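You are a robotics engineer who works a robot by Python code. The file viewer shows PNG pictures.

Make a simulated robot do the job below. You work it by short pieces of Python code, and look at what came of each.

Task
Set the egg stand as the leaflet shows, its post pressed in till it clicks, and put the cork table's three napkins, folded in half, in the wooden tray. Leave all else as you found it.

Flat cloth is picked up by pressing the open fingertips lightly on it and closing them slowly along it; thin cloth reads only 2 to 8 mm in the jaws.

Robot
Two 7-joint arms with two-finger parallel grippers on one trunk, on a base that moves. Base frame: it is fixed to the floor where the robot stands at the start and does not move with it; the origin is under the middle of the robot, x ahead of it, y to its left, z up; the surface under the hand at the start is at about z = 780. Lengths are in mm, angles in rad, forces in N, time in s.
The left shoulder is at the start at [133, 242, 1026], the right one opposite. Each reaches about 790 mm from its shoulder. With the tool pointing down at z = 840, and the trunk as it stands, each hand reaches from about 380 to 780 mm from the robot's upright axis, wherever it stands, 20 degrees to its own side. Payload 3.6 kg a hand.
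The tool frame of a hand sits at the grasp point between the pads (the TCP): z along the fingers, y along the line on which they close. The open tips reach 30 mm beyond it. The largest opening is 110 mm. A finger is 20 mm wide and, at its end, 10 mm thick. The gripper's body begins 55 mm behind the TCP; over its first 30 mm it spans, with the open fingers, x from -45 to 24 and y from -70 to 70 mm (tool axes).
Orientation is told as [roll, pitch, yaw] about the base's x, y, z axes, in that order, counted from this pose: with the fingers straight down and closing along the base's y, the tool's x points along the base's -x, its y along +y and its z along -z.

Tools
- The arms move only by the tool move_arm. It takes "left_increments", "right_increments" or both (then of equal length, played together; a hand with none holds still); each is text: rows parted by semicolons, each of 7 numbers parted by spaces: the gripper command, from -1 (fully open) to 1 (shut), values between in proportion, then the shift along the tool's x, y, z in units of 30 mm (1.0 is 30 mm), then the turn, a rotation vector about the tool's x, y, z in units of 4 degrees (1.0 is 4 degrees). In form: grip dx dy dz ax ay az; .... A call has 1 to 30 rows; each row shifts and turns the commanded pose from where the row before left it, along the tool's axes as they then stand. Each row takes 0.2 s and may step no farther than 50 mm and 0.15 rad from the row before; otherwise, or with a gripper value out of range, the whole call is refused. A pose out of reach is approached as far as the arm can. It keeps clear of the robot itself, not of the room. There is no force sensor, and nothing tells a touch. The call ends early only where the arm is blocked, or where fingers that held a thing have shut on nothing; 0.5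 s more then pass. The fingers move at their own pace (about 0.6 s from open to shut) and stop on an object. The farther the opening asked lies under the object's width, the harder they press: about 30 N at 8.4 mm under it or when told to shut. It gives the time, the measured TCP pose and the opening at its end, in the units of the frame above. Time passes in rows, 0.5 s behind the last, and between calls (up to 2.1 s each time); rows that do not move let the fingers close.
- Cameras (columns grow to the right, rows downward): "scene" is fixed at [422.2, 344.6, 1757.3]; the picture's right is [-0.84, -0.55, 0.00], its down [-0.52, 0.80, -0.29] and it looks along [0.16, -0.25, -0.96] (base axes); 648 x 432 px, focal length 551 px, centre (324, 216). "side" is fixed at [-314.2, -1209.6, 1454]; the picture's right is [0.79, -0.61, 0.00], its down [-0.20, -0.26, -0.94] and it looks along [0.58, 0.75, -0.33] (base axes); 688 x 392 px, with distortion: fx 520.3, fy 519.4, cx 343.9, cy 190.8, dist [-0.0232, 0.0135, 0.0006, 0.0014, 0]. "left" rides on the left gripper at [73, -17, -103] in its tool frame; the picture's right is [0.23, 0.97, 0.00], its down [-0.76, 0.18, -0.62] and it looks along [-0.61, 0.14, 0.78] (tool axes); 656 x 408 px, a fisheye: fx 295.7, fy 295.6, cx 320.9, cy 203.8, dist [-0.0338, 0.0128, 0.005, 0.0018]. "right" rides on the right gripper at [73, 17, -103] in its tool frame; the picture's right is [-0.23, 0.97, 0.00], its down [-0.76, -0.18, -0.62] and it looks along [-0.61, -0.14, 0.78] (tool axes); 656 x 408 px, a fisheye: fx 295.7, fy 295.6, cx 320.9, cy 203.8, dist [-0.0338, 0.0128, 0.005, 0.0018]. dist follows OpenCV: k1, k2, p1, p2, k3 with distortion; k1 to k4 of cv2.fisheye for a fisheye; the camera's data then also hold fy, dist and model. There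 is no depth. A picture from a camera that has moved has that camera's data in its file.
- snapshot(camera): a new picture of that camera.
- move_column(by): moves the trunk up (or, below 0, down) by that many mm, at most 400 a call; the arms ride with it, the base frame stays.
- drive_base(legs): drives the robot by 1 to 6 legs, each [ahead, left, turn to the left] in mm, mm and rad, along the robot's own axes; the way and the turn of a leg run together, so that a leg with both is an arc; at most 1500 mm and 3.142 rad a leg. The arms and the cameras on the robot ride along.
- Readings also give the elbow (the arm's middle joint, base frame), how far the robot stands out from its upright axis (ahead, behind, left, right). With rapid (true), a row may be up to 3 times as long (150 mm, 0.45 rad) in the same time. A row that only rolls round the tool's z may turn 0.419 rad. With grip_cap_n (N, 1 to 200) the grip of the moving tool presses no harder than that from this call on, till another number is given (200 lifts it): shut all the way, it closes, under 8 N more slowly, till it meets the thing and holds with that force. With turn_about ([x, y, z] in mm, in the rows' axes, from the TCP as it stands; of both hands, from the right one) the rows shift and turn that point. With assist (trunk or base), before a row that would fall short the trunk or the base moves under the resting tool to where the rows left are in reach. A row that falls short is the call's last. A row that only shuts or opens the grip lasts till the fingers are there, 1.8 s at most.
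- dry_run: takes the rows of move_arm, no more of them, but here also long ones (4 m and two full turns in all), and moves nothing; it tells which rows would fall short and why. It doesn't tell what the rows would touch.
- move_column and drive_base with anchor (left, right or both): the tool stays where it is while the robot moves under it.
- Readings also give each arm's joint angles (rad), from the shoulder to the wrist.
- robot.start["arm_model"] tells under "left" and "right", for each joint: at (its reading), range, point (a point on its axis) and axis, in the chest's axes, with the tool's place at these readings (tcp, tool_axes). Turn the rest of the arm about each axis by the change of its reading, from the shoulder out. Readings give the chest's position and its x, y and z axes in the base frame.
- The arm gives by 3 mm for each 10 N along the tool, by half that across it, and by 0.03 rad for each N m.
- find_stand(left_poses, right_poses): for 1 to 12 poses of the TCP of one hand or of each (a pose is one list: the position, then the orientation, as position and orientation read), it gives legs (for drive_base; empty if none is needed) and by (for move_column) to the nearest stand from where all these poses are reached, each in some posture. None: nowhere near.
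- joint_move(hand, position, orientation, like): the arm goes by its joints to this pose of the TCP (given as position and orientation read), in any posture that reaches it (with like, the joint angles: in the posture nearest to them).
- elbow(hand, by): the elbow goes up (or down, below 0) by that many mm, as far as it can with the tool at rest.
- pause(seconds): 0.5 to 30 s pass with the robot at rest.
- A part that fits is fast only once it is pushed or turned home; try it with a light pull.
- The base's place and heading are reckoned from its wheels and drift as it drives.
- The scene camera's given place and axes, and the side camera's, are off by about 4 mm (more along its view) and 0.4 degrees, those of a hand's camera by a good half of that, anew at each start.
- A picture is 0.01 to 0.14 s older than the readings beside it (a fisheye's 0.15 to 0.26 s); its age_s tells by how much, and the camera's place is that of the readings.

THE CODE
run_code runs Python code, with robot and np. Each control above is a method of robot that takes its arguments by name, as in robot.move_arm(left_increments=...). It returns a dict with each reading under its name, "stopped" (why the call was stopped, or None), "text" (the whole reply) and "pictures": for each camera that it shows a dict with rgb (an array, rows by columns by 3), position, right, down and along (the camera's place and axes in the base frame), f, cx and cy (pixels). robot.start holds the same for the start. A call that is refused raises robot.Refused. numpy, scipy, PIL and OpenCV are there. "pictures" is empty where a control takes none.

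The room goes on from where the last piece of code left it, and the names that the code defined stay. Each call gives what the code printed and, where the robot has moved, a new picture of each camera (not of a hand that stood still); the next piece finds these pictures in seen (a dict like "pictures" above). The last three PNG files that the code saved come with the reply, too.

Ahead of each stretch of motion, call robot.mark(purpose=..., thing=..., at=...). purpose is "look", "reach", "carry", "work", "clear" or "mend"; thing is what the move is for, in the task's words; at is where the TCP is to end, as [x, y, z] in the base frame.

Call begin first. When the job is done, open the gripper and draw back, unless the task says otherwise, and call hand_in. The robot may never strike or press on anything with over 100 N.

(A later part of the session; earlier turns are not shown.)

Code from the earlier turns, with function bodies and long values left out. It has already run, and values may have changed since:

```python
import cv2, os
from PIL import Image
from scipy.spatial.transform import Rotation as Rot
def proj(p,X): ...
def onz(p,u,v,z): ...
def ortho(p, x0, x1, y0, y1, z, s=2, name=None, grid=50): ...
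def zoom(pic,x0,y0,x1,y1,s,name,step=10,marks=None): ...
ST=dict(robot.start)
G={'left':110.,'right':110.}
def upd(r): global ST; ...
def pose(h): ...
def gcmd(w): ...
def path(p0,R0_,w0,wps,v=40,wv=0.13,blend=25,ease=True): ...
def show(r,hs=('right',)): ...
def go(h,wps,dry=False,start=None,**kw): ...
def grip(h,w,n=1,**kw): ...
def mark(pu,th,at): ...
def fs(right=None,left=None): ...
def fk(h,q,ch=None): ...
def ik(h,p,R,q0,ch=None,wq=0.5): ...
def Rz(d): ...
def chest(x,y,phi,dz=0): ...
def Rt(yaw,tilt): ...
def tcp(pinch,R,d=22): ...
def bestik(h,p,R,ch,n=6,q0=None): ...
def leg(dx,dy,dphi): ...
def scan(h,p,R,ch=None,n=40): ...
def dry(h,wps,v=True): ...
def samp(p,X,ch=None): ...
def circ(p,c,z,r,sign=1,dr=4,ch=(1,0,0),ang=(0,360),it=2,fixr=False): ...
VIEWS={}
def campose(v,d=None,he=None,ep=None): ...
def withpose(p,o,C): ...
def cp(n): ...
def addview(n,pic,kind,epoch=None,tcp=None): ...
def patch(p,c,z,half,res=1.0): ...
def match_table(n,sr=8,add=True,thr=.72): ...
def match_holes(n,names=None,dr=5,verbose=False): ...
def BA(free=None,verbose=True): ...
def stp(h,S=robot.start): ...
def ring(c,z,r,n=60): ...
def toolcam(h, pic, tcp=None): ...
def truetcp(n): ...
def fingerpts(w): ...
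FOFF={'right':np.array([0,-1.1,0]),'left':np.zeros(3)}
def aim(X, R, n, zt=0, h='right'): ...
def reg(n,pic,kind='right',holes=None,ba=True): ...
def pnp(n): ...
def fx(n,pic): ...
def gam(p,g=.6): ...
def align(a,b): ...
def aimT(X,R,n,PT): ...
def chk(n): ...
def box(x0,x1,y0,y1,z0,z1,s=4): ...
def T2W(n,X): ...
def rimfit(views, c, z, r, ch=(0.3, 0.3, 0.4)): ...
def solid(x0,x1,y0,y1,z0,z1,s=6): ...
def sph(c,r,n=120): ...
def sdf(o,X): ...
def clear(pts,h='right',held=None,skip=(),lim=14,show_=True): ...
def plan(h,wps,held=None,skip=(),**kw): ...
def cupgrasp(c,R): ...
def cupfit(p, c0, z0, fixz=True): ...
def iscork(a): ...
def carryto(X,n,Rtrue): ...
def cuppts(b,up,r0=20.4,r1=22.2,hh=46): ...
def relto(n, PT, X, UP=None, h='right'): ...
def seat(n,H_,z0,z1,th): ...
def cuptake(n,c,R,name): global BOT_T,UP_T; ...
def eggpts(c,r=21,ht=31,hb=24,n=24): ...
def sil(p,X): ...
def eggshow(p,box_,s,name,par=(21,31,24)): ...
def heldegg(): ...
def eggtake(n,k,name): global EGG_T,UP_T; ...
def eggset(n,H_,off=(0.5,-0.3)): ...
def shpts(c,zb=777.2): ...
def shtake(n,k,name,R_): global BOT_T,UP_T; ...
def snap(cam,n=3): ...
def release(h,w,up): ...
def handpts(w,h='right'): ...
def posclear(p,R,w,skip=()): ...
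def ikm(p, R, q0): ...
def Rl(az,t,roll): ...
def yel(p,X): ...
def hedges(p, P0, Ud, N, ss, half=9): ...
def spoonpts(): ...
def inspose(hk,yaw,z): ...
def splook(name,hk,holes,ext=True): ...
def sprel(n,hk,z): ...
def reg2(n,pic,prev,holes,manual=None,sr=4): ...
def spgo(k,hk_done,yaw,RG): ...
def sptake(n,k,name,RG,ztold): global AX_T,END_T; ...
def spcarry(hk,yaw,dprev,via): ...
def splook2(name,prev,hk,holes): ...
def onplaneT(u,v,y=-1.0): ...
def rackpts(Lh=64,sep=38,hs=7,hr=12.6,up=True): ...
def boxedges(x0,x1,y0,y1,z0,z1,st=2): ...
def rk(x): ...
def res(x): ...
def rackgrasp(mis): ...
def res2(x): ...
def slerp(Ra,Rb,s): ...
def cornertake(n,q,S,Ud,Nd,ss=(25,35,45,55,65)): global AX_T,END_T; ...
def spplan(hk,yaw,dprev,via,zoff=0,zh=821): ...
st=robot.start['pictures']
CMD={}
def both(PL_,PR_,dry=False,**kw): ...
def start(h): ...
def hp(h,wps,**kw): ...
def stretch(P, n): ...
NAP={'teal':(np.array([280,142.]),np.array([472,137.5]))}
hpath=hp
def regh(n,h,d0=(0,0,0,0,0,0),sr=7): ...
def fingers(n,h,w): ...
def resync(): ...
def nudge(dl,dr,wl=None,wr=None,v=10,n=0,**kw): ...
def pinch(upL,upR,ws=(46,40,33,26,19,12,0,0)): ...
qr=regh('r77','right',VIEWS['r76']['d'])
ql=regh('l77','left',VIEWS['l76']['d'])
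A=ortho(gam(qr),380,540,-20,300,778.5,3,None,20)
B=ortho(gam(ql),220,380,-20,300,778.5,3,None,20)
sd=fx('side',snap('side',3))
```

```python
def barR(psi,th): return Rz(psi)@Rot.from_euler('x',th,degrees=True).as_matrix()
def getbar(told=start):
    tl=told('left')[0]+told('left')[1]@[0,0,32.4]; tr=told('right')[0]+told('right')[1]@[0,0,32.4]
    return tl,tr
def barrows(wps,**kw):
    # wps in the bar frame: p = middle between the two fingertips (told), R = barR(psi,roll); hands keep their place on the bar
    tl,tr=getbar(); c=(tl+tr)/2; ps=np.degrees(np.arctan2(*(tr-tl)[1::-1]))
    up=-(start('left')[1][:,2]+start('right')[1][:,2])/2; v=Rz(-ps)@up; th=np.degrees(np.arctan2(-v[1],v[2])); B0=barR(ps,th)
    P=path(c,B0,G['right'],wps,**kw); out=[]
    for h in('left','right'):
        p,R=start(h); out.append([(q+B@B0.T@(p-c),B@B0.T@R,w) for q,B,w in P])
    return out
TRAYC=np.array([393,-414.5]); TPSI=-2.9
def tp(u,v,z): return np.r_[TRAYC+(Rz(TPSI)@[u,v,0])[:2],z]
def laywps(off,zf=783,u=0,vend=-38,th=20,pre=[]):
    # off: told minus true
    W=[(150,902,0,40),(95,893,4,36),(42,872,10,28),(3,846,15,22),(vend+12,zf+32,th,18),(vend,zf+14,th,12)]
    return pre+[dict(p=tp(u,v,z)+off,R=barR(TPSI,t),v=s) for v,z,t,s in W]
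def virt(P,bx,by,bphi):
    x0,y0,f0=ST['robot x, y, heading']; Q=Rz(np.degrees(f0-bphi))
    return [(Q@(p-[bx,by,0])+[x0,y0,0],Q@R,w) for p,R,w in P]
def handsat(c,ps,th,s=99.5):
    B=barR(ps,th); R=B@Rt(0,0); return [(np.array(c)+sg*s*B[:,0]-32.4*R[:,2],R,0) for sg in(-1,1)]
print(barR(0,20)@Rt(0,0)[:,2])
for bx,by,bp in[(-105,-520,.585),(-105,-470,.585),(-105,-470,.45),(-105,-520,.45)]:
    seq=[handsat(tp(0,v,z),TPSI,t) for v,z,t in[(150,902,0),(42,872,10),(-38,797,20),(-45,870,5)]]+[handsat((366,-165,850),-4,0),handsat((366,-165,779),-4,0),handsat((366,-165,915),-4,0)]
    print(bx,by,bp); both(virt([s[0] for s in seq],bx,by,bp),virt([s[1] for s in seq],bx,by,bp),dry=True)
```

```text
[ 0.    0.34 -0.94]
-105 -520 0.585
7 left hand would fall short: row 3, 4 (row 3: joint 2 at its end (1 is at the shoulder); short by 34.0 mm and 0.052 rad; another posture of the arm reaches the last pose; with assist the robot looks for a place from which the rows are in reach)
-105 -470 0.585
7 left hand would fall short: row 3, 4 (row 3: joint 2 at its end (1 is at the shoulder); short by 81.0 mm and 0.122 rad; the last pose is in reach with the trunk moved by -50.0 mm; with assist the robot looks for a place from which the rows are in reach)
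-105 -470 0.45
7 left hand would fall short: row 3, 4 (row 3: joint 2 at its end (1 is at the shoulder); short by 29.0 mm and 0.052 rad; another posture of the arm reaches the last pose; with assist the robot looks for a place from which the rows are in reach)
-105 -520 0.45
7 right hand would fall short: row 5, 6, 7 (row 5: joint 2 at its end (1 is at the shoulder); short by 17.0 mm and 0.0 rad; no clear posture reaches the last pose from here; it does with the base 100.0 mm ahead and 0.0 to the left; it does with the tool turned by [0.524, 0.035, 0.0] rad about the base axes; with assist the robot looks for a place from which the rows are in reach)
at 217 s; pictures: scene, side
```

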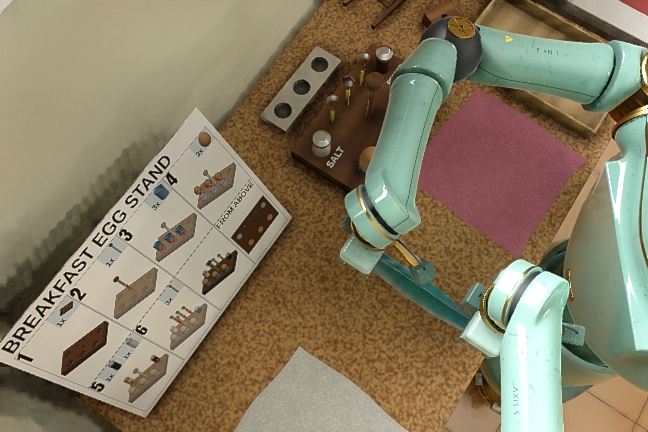

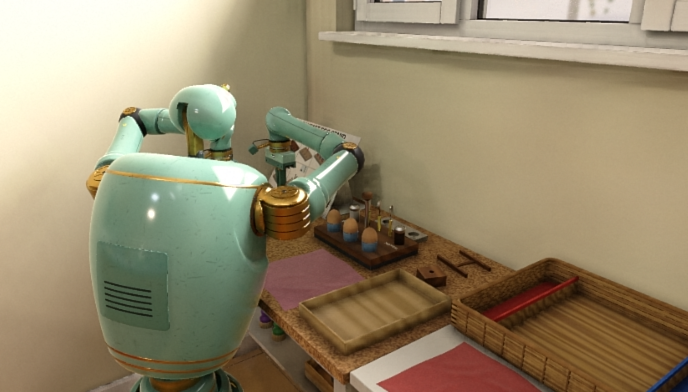

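```python
import io,contextlib
def tryseq(seq,bx,by,bp):
    with contextlib.redirect_stdout(io.StringIO()) as f_:
        ok=both(virt([s[0] for s in seq],bx,by,bp),virt([s[1] for s in seq],bx,by,bp),dry=True)
    return ok,f_.getvalue()
for th in (20,12):
  lay=[handsat(tp(0,v,z),TPSI,t) for v,z,t in[(150,902,0),(42,872,th/2),(-44,797,th),(-50,870,5)]]
  pk=[handsat((366,-165,850),-4,0),handsat((366,-165,779),-4,0),handsat((366,-165,912),-4,0)]
  for bp in (.4,.5,.585,.7):
    print(th,bp,[(by,int(tryseq(lay,-100,by,bp)[0]),int(tryseq(pk,-100,by,bp)[0])) for by in(-480,-510,-540,-570,-600,-640)])
print(st.keys()); print(robot.start['stands out'])
```

```text
20 0.4 [(-480, 0, 1), (-510, 1, 0), (-540, 1, 0), (-570, 0, 0), (-600, 0, 0), (-640, 0, 0)]
20 0.5 [(-480, 0, 1), (-510, 0, 1), (-540, 1, 0), (-570, 1, 0), (-600, 0, 0), (-640, 0, 0)]
20 0.585 [(-480, 0, 1), (-510, 0, 1), (-540, 0, 1), (-570, 1, 0), (-600, 1, 0), (-640, 0, 0)]
20 0.7 [(-480, 0, 1), (-510, 0, 1), (-540, 0, 1), (-570, 0, 1), (-600, 0, 0), (-640, 1, 0)]
12 0.4 [(-480, 1, 1), (-510, 1, 0), (-540, 1, 0), (-570, 0, 0), (-600, 0, 0), (-640, 0, 0)]
12 0.5 [(-480, 0, 1), (-510, 1, 1), (-540, 1, 0), (-570, 1, 0), (-600, 0, 0), (-640, 0, 0)]
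12 0.585 [(-480, 0, 1), (-510, 0, 1), (-540, 1, 1), (-570, 1, 0), (-600, 1, 0), (-640, 0, 0)]
12 0.7 [(-480, 0, 1), (-510, 0, 1), (-540, 0, 1), (-570, 0, 1), (-600, 1, 0), (-640, 1, 0)]
dict_keys(['scene', 'right', 'left', 'side'])
[520.0, 270.0, 420.0, 580.0]
at 217 s; pictures: scene, side
```

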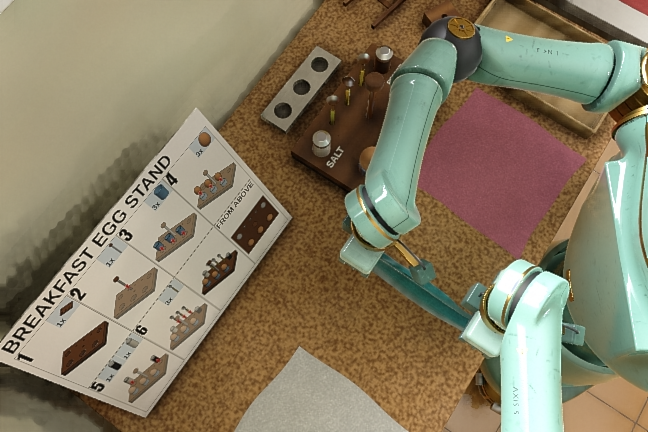

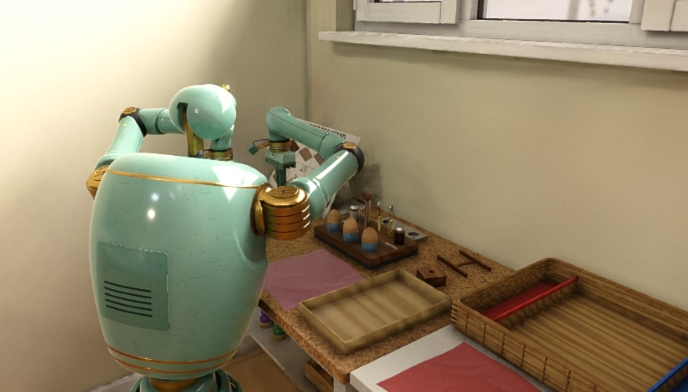

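```python
x0,y0,f0=ST['robot x, y, heading']
mark('carry','napkin',pose('right')[0]+[-100-x0,-542-y0,0])
def drive(legs_):
    old={h:(pose(h),start(h)) for h in('left','right')}
    r=upd(robot.drive_base(legs=legs_)); print(r['stopped'],ST['robot x, y, heading'],ST['time_s'])
    CMD.clear(); show(r,('left','right')); return r
r=drive([leg(-100-x0,-130,0),leg(0,-542-y0+130,0)])
qr=regh('r78','right',(0,0,0,0,0,0),sr=12); ql=regh('l78','left',(0,0,0,0,0,0),sr=12)
s2=fx('scene',snap('scene',3))
zoom(gam(s2),400,0,648,260,4,'a.png',20,marks=proj(s2,np.r_[fingers('r78','right',2),fingers('l78','left',2)]))
print(fingers('r78','right',2).mean(0),fingers('l78','left',2).mean(0),getbar())
```

```text
None [-99.6, -543.8, 0.586] 220.6
t 220.6 left [175.2, -254.6, 949.0] [-0.1 -0.2 -1.2] w 2.3 q [2.3, 0.543, -1.566, 2.215, 2.564, -1.855, 1.648] elb [15.1, -13.1, 1137.9]
t 220.6 right [374.2, -260.8, 946.1] [-0.1 -0.2 -1.2] w 2.3 q [2.021, 0.227, -1.391, 1.461, 2.478, -2.248, 2.669] elb [419.9, -537.9, 1070.9]
r78 (55, 0) [-3.01  2.27 -0.96 -7.14 -1.26  0.13]
l78 (25, 0) [ 1.05  3.07 -1.03 -0.84 -1.62 -4.92]
[ 369.14 -259.78  912.54] [ 175.86 -254.42  915.57] (array([ 175.33, -254.67,  916.6 ]), array([ 374.33, -260.87,  913.7 ]))
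at 222 s; pictures: scene, right, left, side, a.png
```

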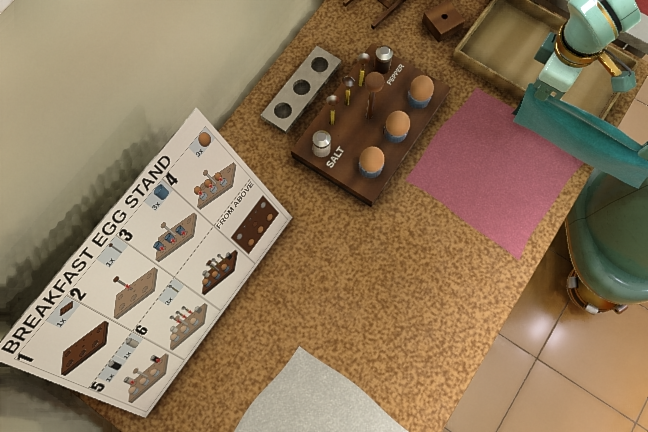

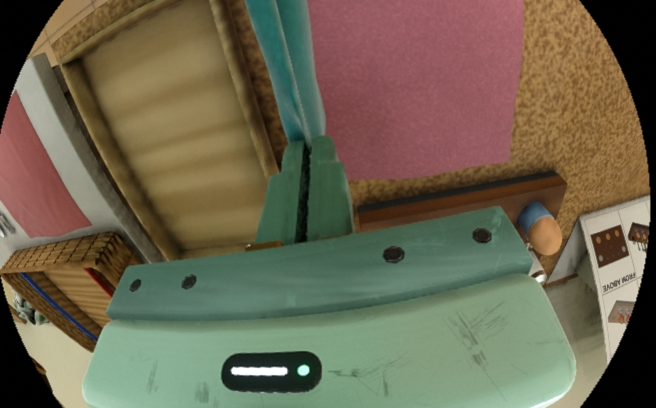

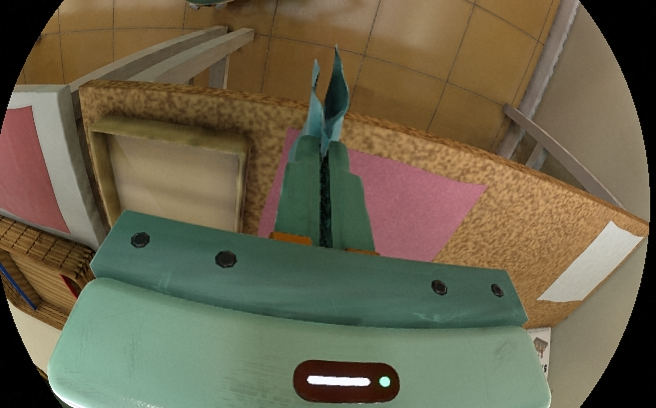

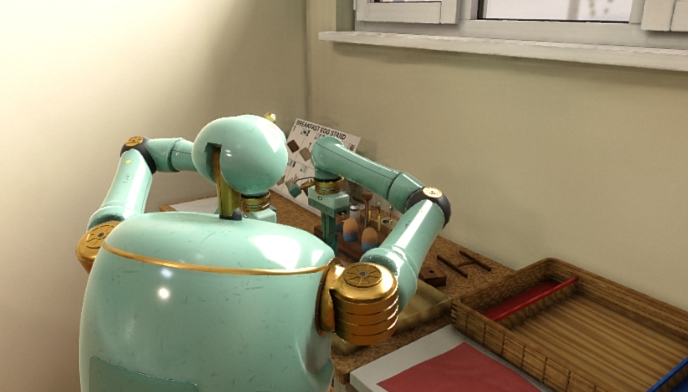

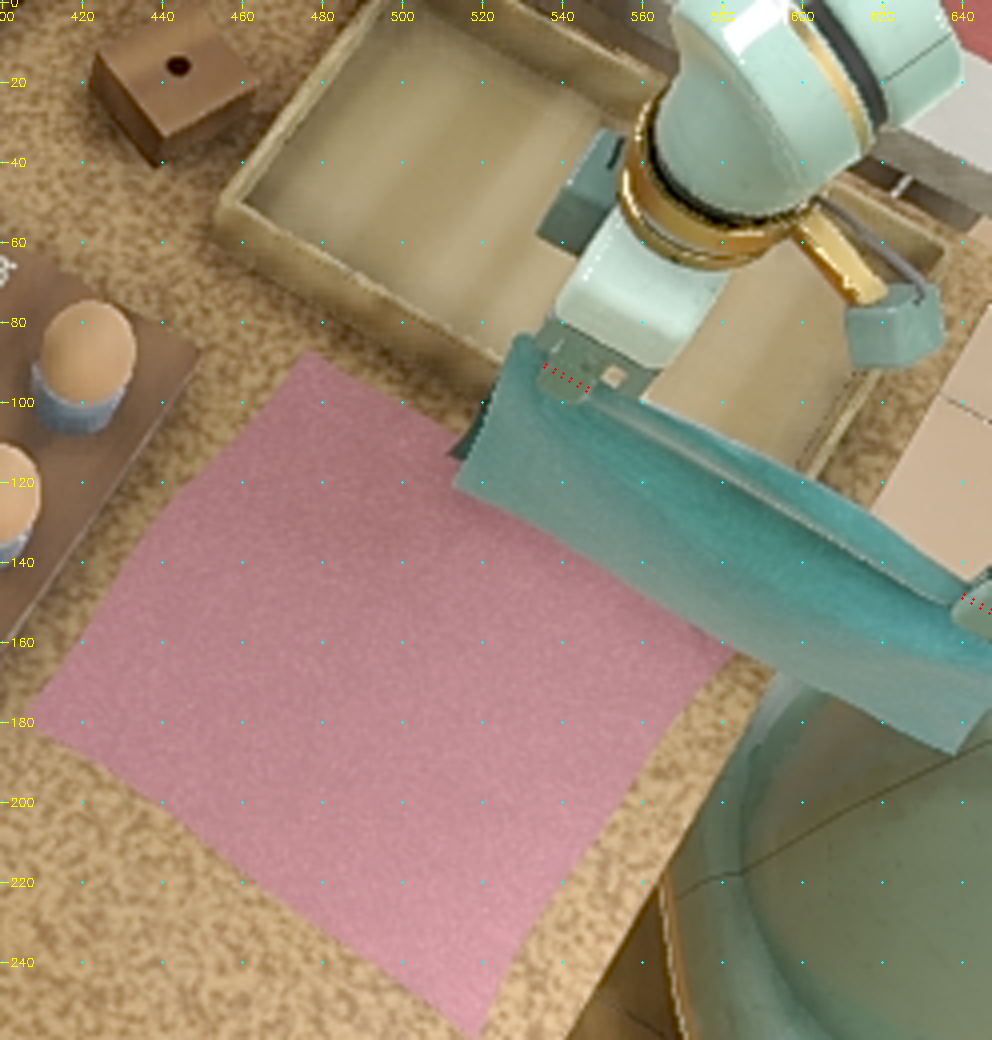

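```python
for uv in[(513,121),(638,188),(511.5,113)]: print([onz(s2,*uv,z) for z in(800,810,820)])
def offs_(nl,nr):
    tl,tr=getbar(pose); true=(fingers(nl,'left',2).mean(0)+fingers(nr,'right',2).mean(0))/2
    return (tl+tr)/2-true
OFF=offs_('l78','r78'); print(OFF)
def laywps(off,zf=783,u=0,vend=-38,th=12,pre=[]):
    W=[(125,903,0,40),(92,892,.25,30),(42,872,.6,24),(3,846,.85,20),(vend+12,zf+34,1,16),(vend,zf+12,1,10)]
    return pre+[dict(p=tp(u,v,z)+off,R=barR(TPSI,t*th),v=s) for v,z,t,s in W]
PL_,PR_=barrows(laywps(OFF)+[dict(n=1)],v=35)
clear(PL_,'left'); clear(PR_,'right'); ok=both(PL_,PR_,dry=True)
```

```text
[array([ 381.7 , -258.75,  800.  ]), array([ 382.1 , -252.42,  810.  ]), array([ 382.51, -246.09,  820.  ])]
[array([ 125.7 , -261.33,  800.  ]), array([ 128.79, -254.97,  810.  ]), array([ 131.87, -248.62,  820.  ])]
[array([ 391.92, -272.44,  800.  ]), array([ 392.22, -265.97,  810.  ]), array([ 392.52, -259.5 ,  820.  ])]
[ 2.33 -0.67  1.09]
clear: {('finger', 'tray'): (-17.2, 16.0)}
clear: {('finger', 'tray'): (-17.4, 14.5)}
17 every row is in reach
at 222 s; pictures: scene, side
```

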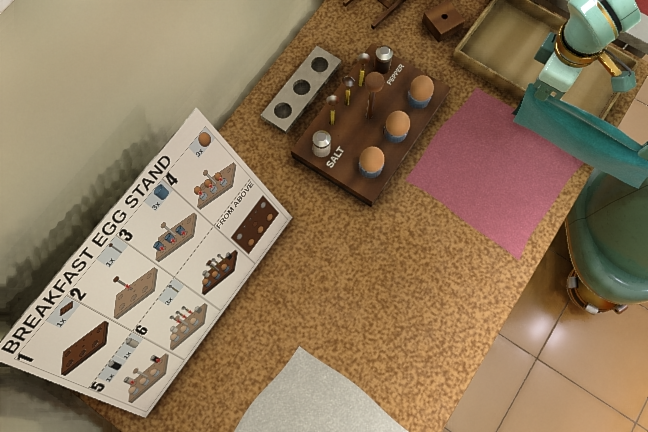

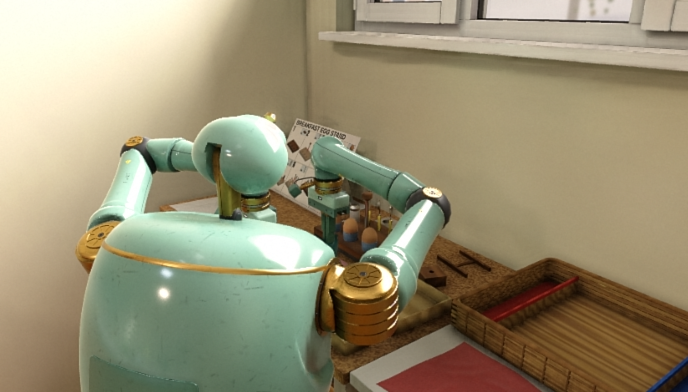

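```python
PL_,PR_=barrows(laywps(OFF,u=6)+[dict(n=1)],v=35)
if both(PL_,PR_,dry=True):
    mark('carry','napkin',PR_[-1][0]); r=both(PL_,PR_)
    qr=regh('r79','right',VIEWS['r78']['d']); ql=regh('l79','left',VIEWS['l78']['d'])
    print(fingers('r79','right',2).mean(0),fingers('l79','left',2).mean(0))
    s2=fx('scene',snap('scene',3)); zoom(gam(s2),440,0,648,160,6,'a.png',20)
```

```text
17 every row is in reach
t 225.9 left [300.1, -455.3, 829.4] [11.8 -0.4 -2.3] w 2.3 q [2.14, -0.387, -1.784, 1.497, 2.304, -1.784, 1.77] elb [179.1, -240.2, 1089.0]
t 225.9 right [498.7, -464.8, 825.7] [11.6 -0.4 -2.1] w 2.3 q [1.426, 0.981, -1.019, 1.913, 2.028, -1.946, 2.094] elb [425.9, -777.8, 952.9]
r79 (14, 0) [-0.91 -0.23  3.9  -3.98 18.83 14.31]
l79 (1, 0) [ 1.05  3.07 -1.03 -0.84 -1.62 -4.92]
[ 495.33 -459.52  797.47] [ 301.1  -448.37  796.07]
at 226 s; pictures: scene, right, left, side, a.png
```

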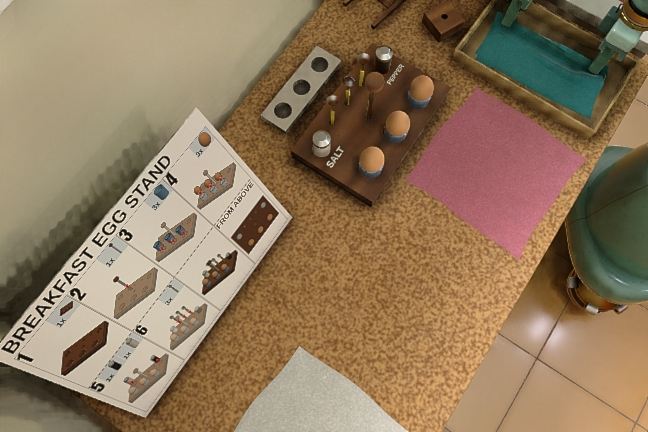

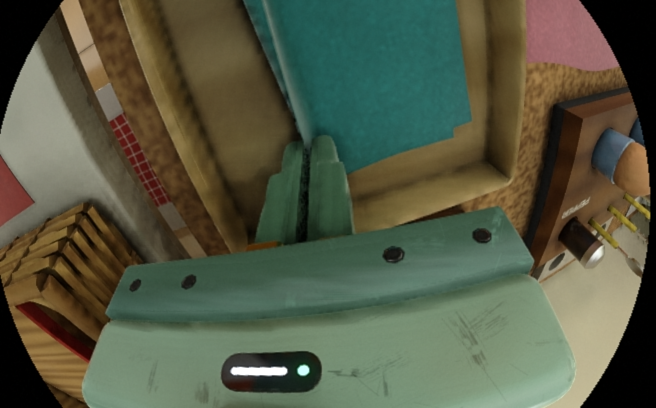

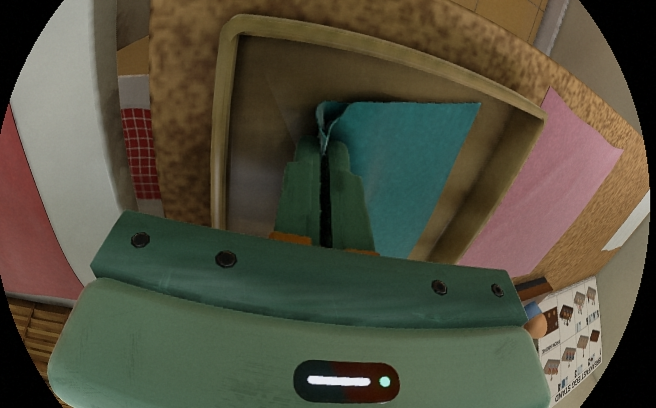

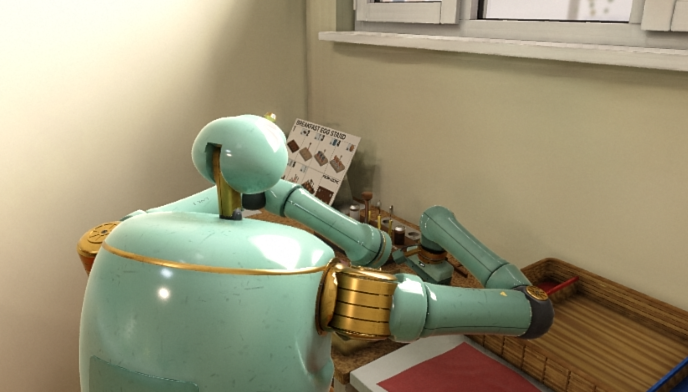

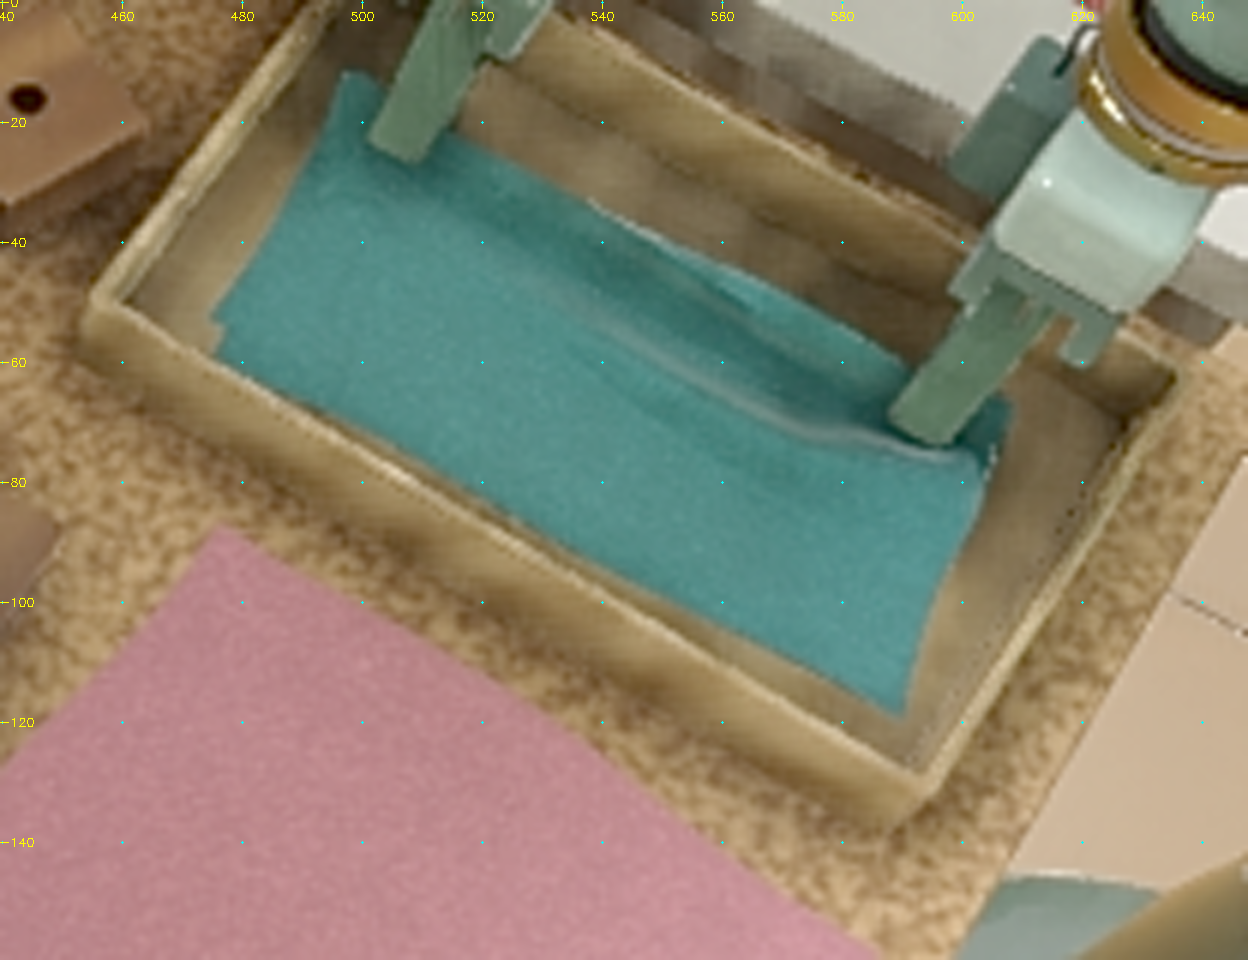

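```python
mark('clear','napkin',start('right')[0]+[0,0,60])
def barnow():
    tl,tr=getbar(); return (tl+tr)/2
c=barnow()
PL_,PR_=barrows([dict(p=c+[0,-1,3],w=44,n=1),dict(p=c+[0,-2,5],w=44,n=1)],ease=False)
PL_=[(p,R,44) for p,R,w in PL_]; PR_=[(p,R,44) for p,R,w in PR_]
r=both(PL_,PR_)
s2=fx('scene',snap('scene',3)); zoom(gam(s2),440,0,648,160,6,'a.png',20)
```

```text
t 227.5 left [299.4, -457.9, 834.3] [11.7 -0.3 -2.3] w 43.7 q [2.152, -0.391, -1.775, 1.494, 2.32, -1.789, 1.773] elb [179.1, -242.0, 1092.0]
t 227.5 right [499.1, -466.5, 830.9] [12.  -0.1 -2.1] w 43.9 q [1.435, 0.99, -1.014, 1.915, 2.047, -1.948, 2.093] elb [426.0, -779.9, 956.1]
at 228 s; pictures: scene, right, left, side, a.png
```

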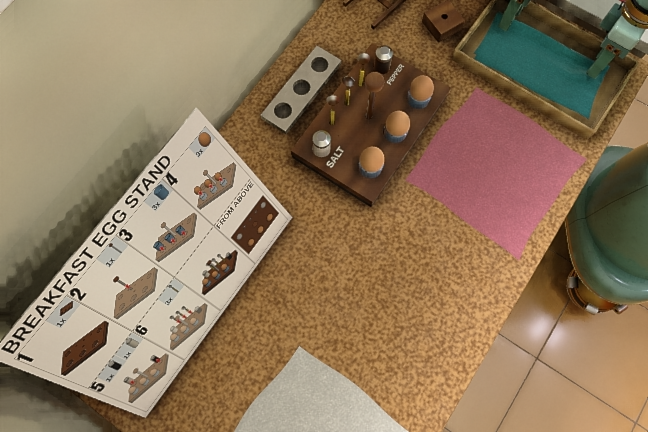

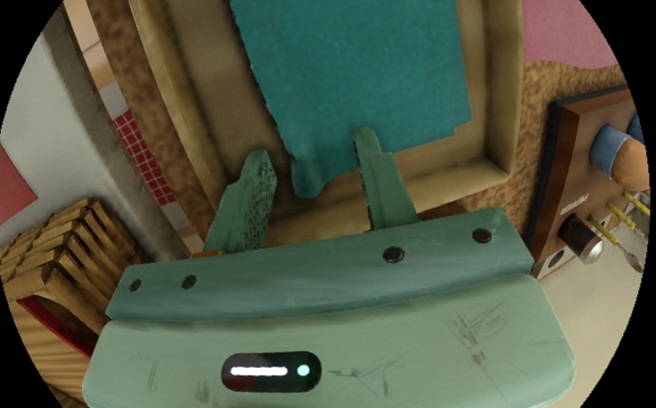

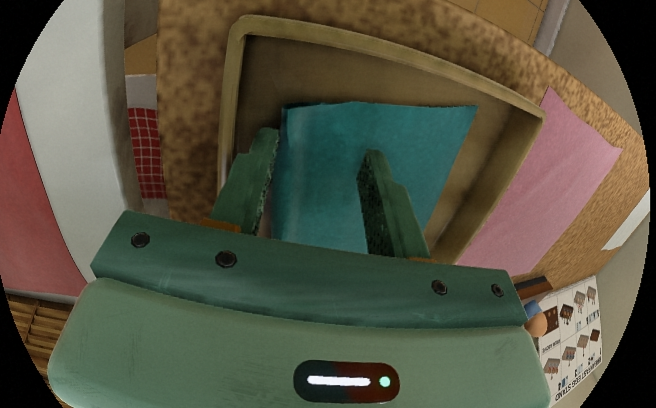

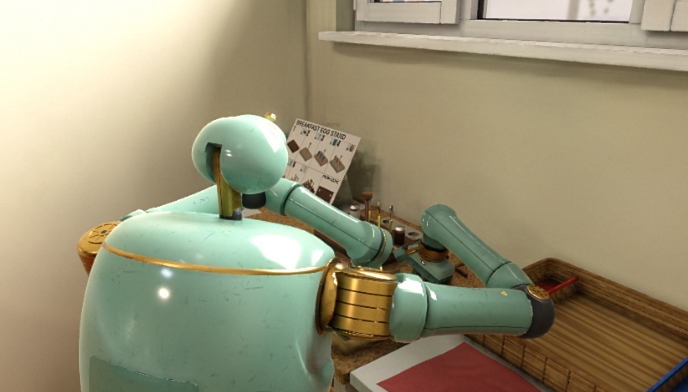

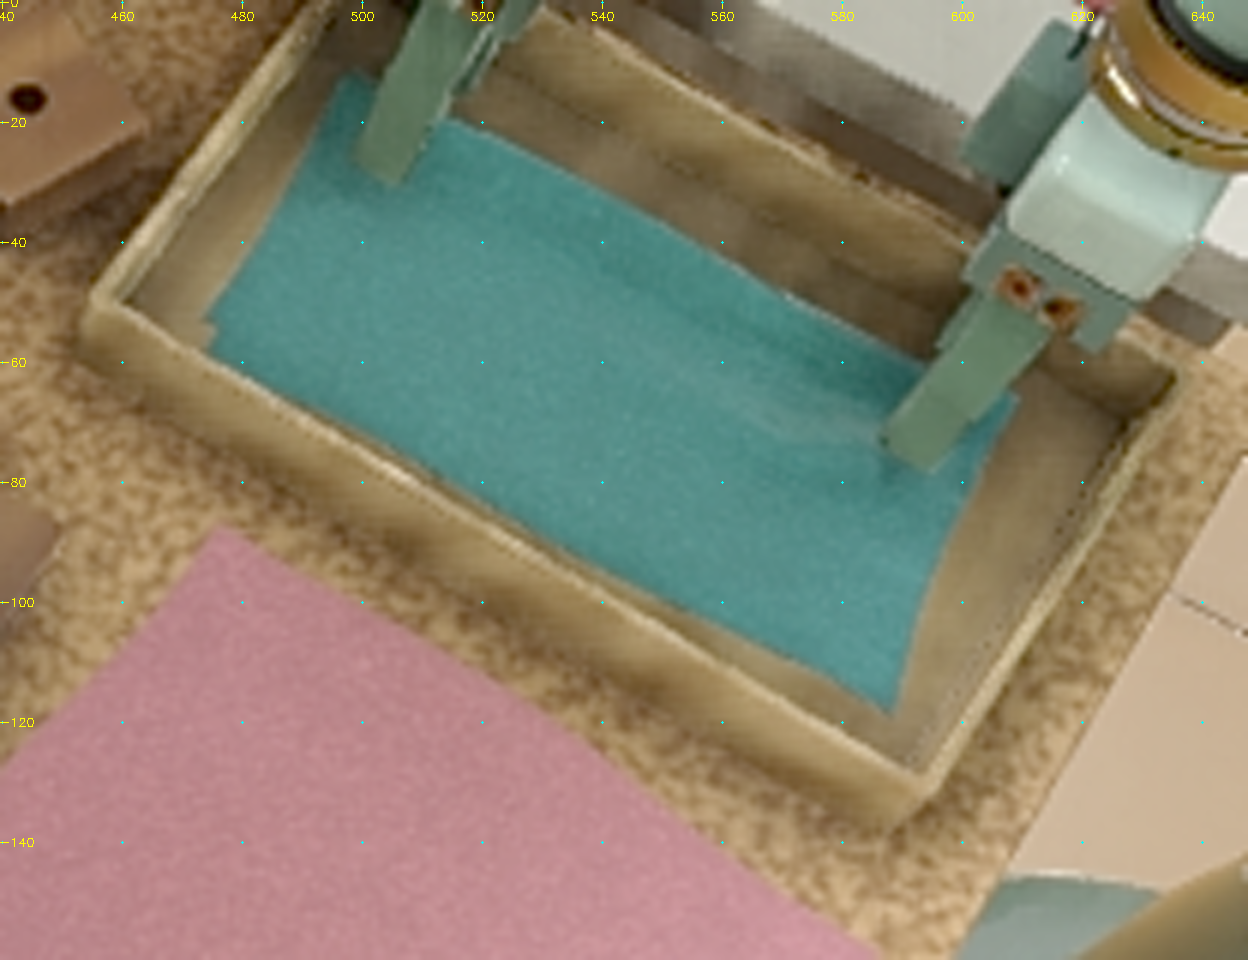

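```python
def napfit(pic,x0,x1,y0,y1,test,s=2,inset=28,name=None):
    im=ortho(pic,x0,x1,y0,y1,778.5,s,None,0).astype(float); m=test(im).astype(np.uint8)
    m=cv2.morphologyEx(m,cv2.MORPH_OPEN,np.ones((5,5),np.uint8)); m=cv2.morphologyEx(m,cv2.MORPH_CLOSE,np.ones((5,5),np.uint8))
    n,lab,stt,_=cv2.connectedComponentsWithStats(m); m=lab==1+stt[1:,4].argmax()
    xs=x1-(np.arange(m.shape[0])+.5)/s; ys=y1-(np.arange(m.shape[1])+.5)/s
    def mid(x):
        j=np.where(m[np.abs(xs-x).argmin()])[0]; return (ys[j[0]]+ys[j[-1]])/2, ys[j[0]]-ys[j[-1]]
    def ext(y):
        i=np.where(m[:,np.abs(ys-y).argmin()])[0]; return xs[i[-1]],xs[i[0]]
    xc=xs[np.where(m)[0]].mean(); yn=mid(xc-97)[0]; yf=mid(xc+97)[0]
    xa=ext(yn)[0]+inset; xb=ext(yf)[1]-inset
    print('area',m.sum()/s/s,[ (round(x),np.round(mid(x),1)) for x in np.linspace(xa,xb,5)])
    if name:
        o=im.astype(np.uint8).copy(); cs,_=cv2.findContours(m.astype(np.uint8),0,1); cv2.drawContours(o,cs,-1,(255,255,0),1); Image.fromarray(o).save(name)
    return np.array([xa,mid(xa)[0]]),np.array([xb,mid(xb)[0]])
ispink=lambda im:(im[...,2]>im[...,1]*.92)&(im[...,0]>im[...,1]*1.25)
NAP['pink']=napfit(s2,205,515,-312,-15,ispink,name='a.png'); print(NAP['pink'])
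a,b=NAP['pink']; psi=np.degrees(np.arctan2(*(b-a)[::-1])); RN=Rt(psi,0); print(psi)
DL=np.array([1.0,2.0,-1.4]); DR=np.array([-2.6,1.8,-1.1])
def overnap(a,b,RN,z):
    return np.r_[a,z]-RN@(FOFF['left']+[0,0,32.4])-DL, np.r_[b,z]-RN@(FOFF['right']+[0,0,32.4])-DR
hl,hr=overnap(a,b,RN,793)
def twopaths(wl,wr,**kw):
    P=[hpath('left',wl,**kw),hpath('right',wr,**kw)]; m=max(map(len,P)); return [stretch(x,m) if len(x)<m else x for x in P]
W=[]
for h,t in(('left',hl),('right',hr)):
    p,R=start(h); W.append([dict(p=p+[0,4,36],v=24),dict(p=np.r_[(p[:2]*.6+t[:2]*.4),880],R=RN,w=48),dict(p=np.r_[p[:2]*.1+t[:2]*.9,862]),dict(p=t,v=22),dict(n=1)])
PL_,PR_=twopaths(*W,v=45); clear(PL_,'left'); clear(PR_,'right'); ok=both(PL_,PR_,dry=True)
both([(hl-[0,0,17],RN,48),(hl+[0,0,110],RN,48)],[(hr-[0,0,17],RN,48),(hr+[0,0,110],RN,48)],dry=True)
```

```text
area 61370.75 [(270, array([-156.2,  246. ])), (319, array([-163. ,  249.5])), (368, array([-169. ,  252.5])), (417, array([-173.8,  246. ])), (466, array([-175.8,  245. ]))]
(array([ 270.25, -156.25]), array([ 465.75, -175.75]))
-5.6960842040257536
clear: {('finger', 'tray'): (-6.8, 0.0)}
clear: {('finger', 'tray'): (-10.1, 0.0)}
12 every row is in reach
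2 every row is in reach
at 228 s; pictures: scene, side, a.png
```

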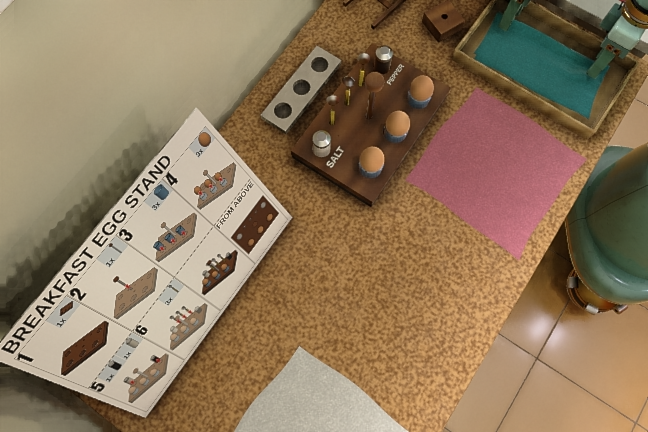

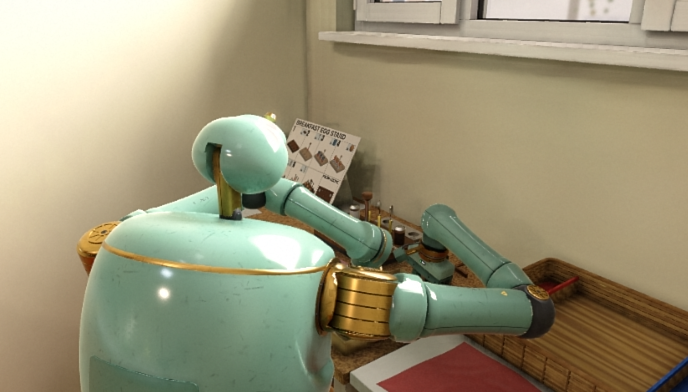

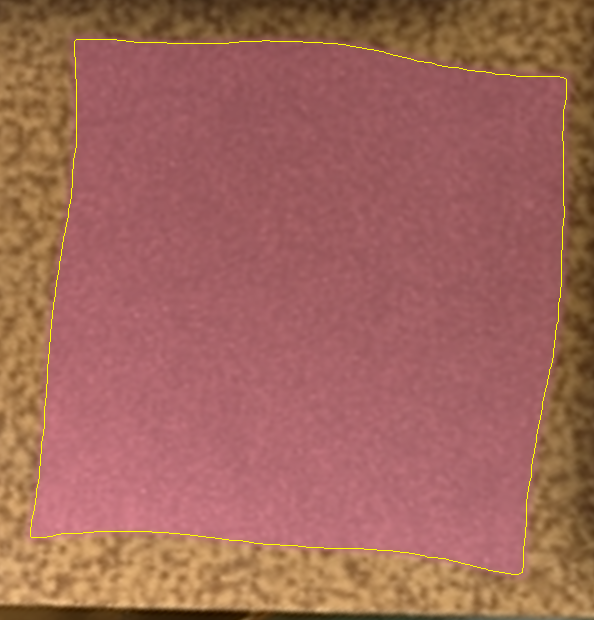

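```python
mark('reach','napkin',hr-[0,0,15]); r=both(PL_,PR_); resync()
qr=regh('r80','right',np.r_[DR,0,0,0]); ql=regh('l80','left',np.r_[DL,0,0,0])
fl,fr=fingers('l80','left',48).mean(0),fingers('r80','right',48).mean(0); print(fl,fr,a,b)
s2=fx('scene',snap('scene',3)); zoom(gam(s2),440,0,648,160,6,'a.png',20)
```

```text
t 230.7 left [269.2, -156.3, 826.9] [ 0.  -0.1 -5.6] w 46.7 q [1.915, 0.565, -1.625, 1.841, 2.157, -1.845, 1.178] elb [27.9, 4.0, 1031.0]
t 230.7 right [470.5, -176.2, 826.3] [-0.2  0.2 -5.4] w 46.9 q [1.796, -0.171, -1.251, 0.501, 1.904, -2.021, 1.995] elb [348.2, -438.2, 1006.0]
left measured-commanded [-0.83 -0.79  0.1 ]
right measured-commanded [-0.14  0.57 -0.4 ]
r80 (12, 0) [-2.48  3.29 -0.37  1.59 -1.33  0.13]
l80 (14, 0) [ 0.66  1.9  -2.59 -0.87  0.38 -4.35]
[ 269.13 -157.17  791.91] [ 465.67 -173.73  793.34] [ 270.25 -156.25] [ 465.75 -175.75]
at 231 s; pictures: scene, right, left, side, a.png
```

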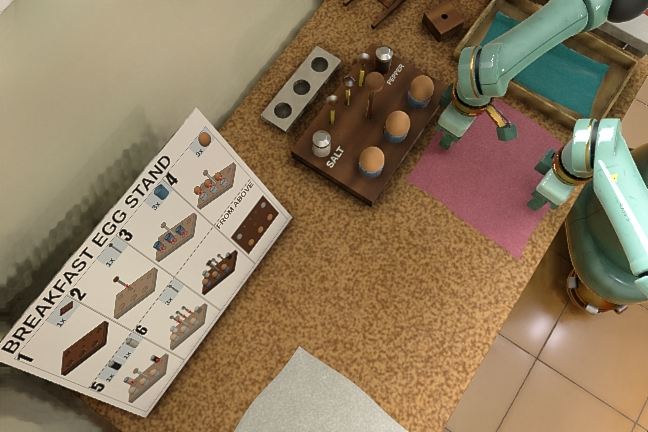

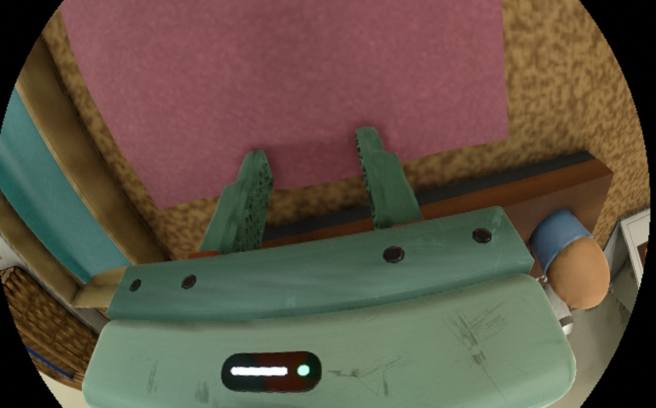

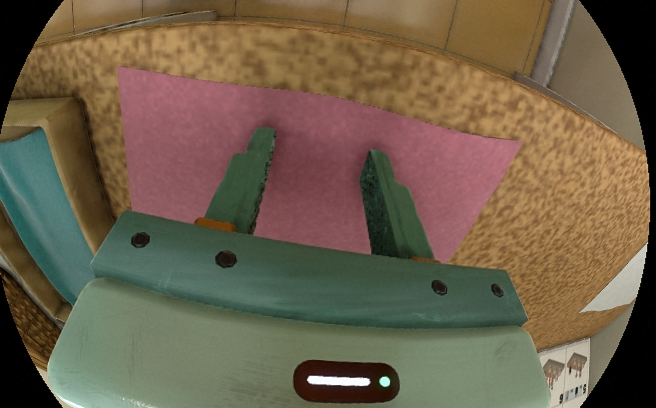

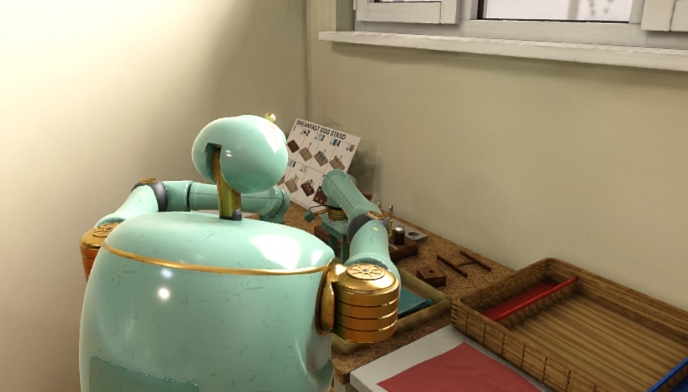

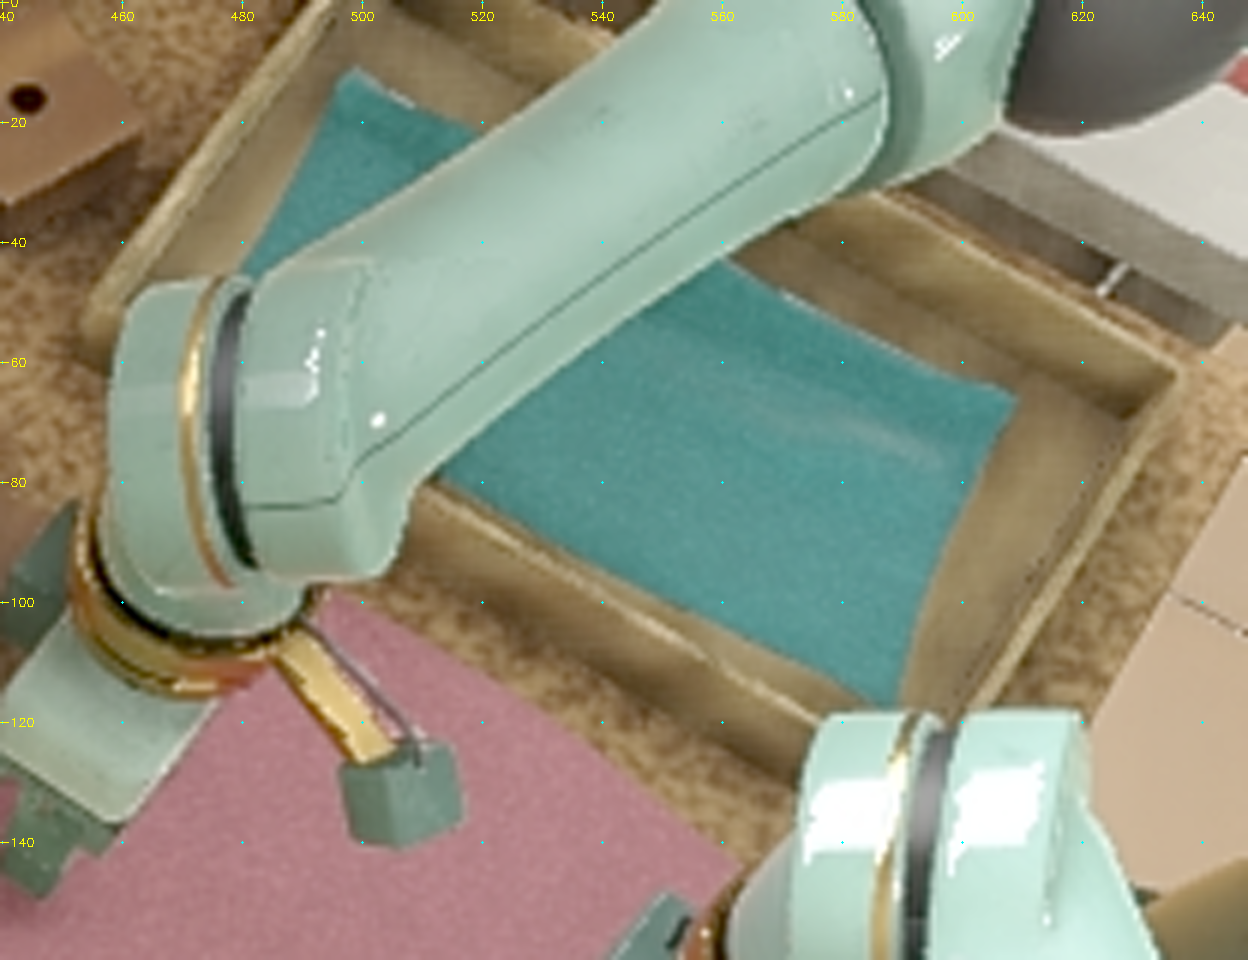

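```python
def touchpinch(dl,dr):
    e0={h:(pose(h)[0]-start(h)[0])[2] for h in('left','right')}
    mark('reach','napkin',start('right')[0]+dr); nudge(dl,dr,v=8)
    ov={h:(pose(h)[0]-start(h)[0])[2]-e0[h] for h in e0}; print('overtravel',ov)
    if min(ov.values())<.7 or max(ov.values())>5: return False
    ws=(42,36,30,24,18,12,6,0); P=[]
    for h in('left','right'):
        p,R=start(h); up=max(ov[h]-1.3,0)
        P.append([(p+[0,0,up*min(1,(k+1)/2)]+R[:,0]*.12*(k%2),R,w) for k,w in enumerate(ws)]+[(p+[0,0,up],R,0)]*2)
    mark('work','napkin',start('right')[0]); r=both(*P); return not r.get('stopped')
okp=touchpinch(np.r_[a-fl[:2],-14.2],np.r_[b-fr[:2],-17.2]); print(okp)
qr=regh('r81','right',VIEWS['r80']['d']); ql=regh('l81','left',VIEWS['l80']['d'])
A=ortho(gam(qr),370,530,-320,-10,778.5,3,None,20); B=ortho(gam(ql),210,370,-320,-10,778.5,3,None,20)
Image.fromarray(np.vstack([A,B])).save('a.png')
```

```text
t 231.9 left [270.1, -155.7, 815.8] [ 0.  -0.1 -5.6] w 46.7 q [1.887, 0.564, -1.627, 1.831, 2.124, -1.829, 1.162] elb [27.9, 4.1, 1023.1]
t 231.9 right [470.4, -179.2, 810.6] [-0.1  0.1 -5.4] w 46.9 q [1.763, -0.152, -1.258, 0.536, 1.876, -1.99, 1.991] elb [352.0, -443.1, 995.9]
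overtravel {'left': np.float64(3.099999999999909), 'right': np.float64(1.5000000000001137)}
t 235.8 left [270.5, -155.5, 815.9] [-0.1  0.  -5.9] w 1.8 q [1.888, 0.562, -1.627, 1.829, 2.128, -1.831, 1.157] elb [29.0, 4.1, 1023.1]
t 235.8 right [469.9, -178.9, 810.5] [ 0.   0.  -5.5] w 2.1 q [1.761, -0.147, -1.257, 0.548, 1.876, -1.993, 2.002] elb [352.8, -443.9, 994.9]
True
r81 (14, 0) [-2.56  3.15 -0.47  2.31  0.77  0.48]
l81 (12, 0) [ 0.64  1.73 -3.35  1.71 -0.37 -4.37]
at 236 s; pictures: scene, right, left, side, a.png
```

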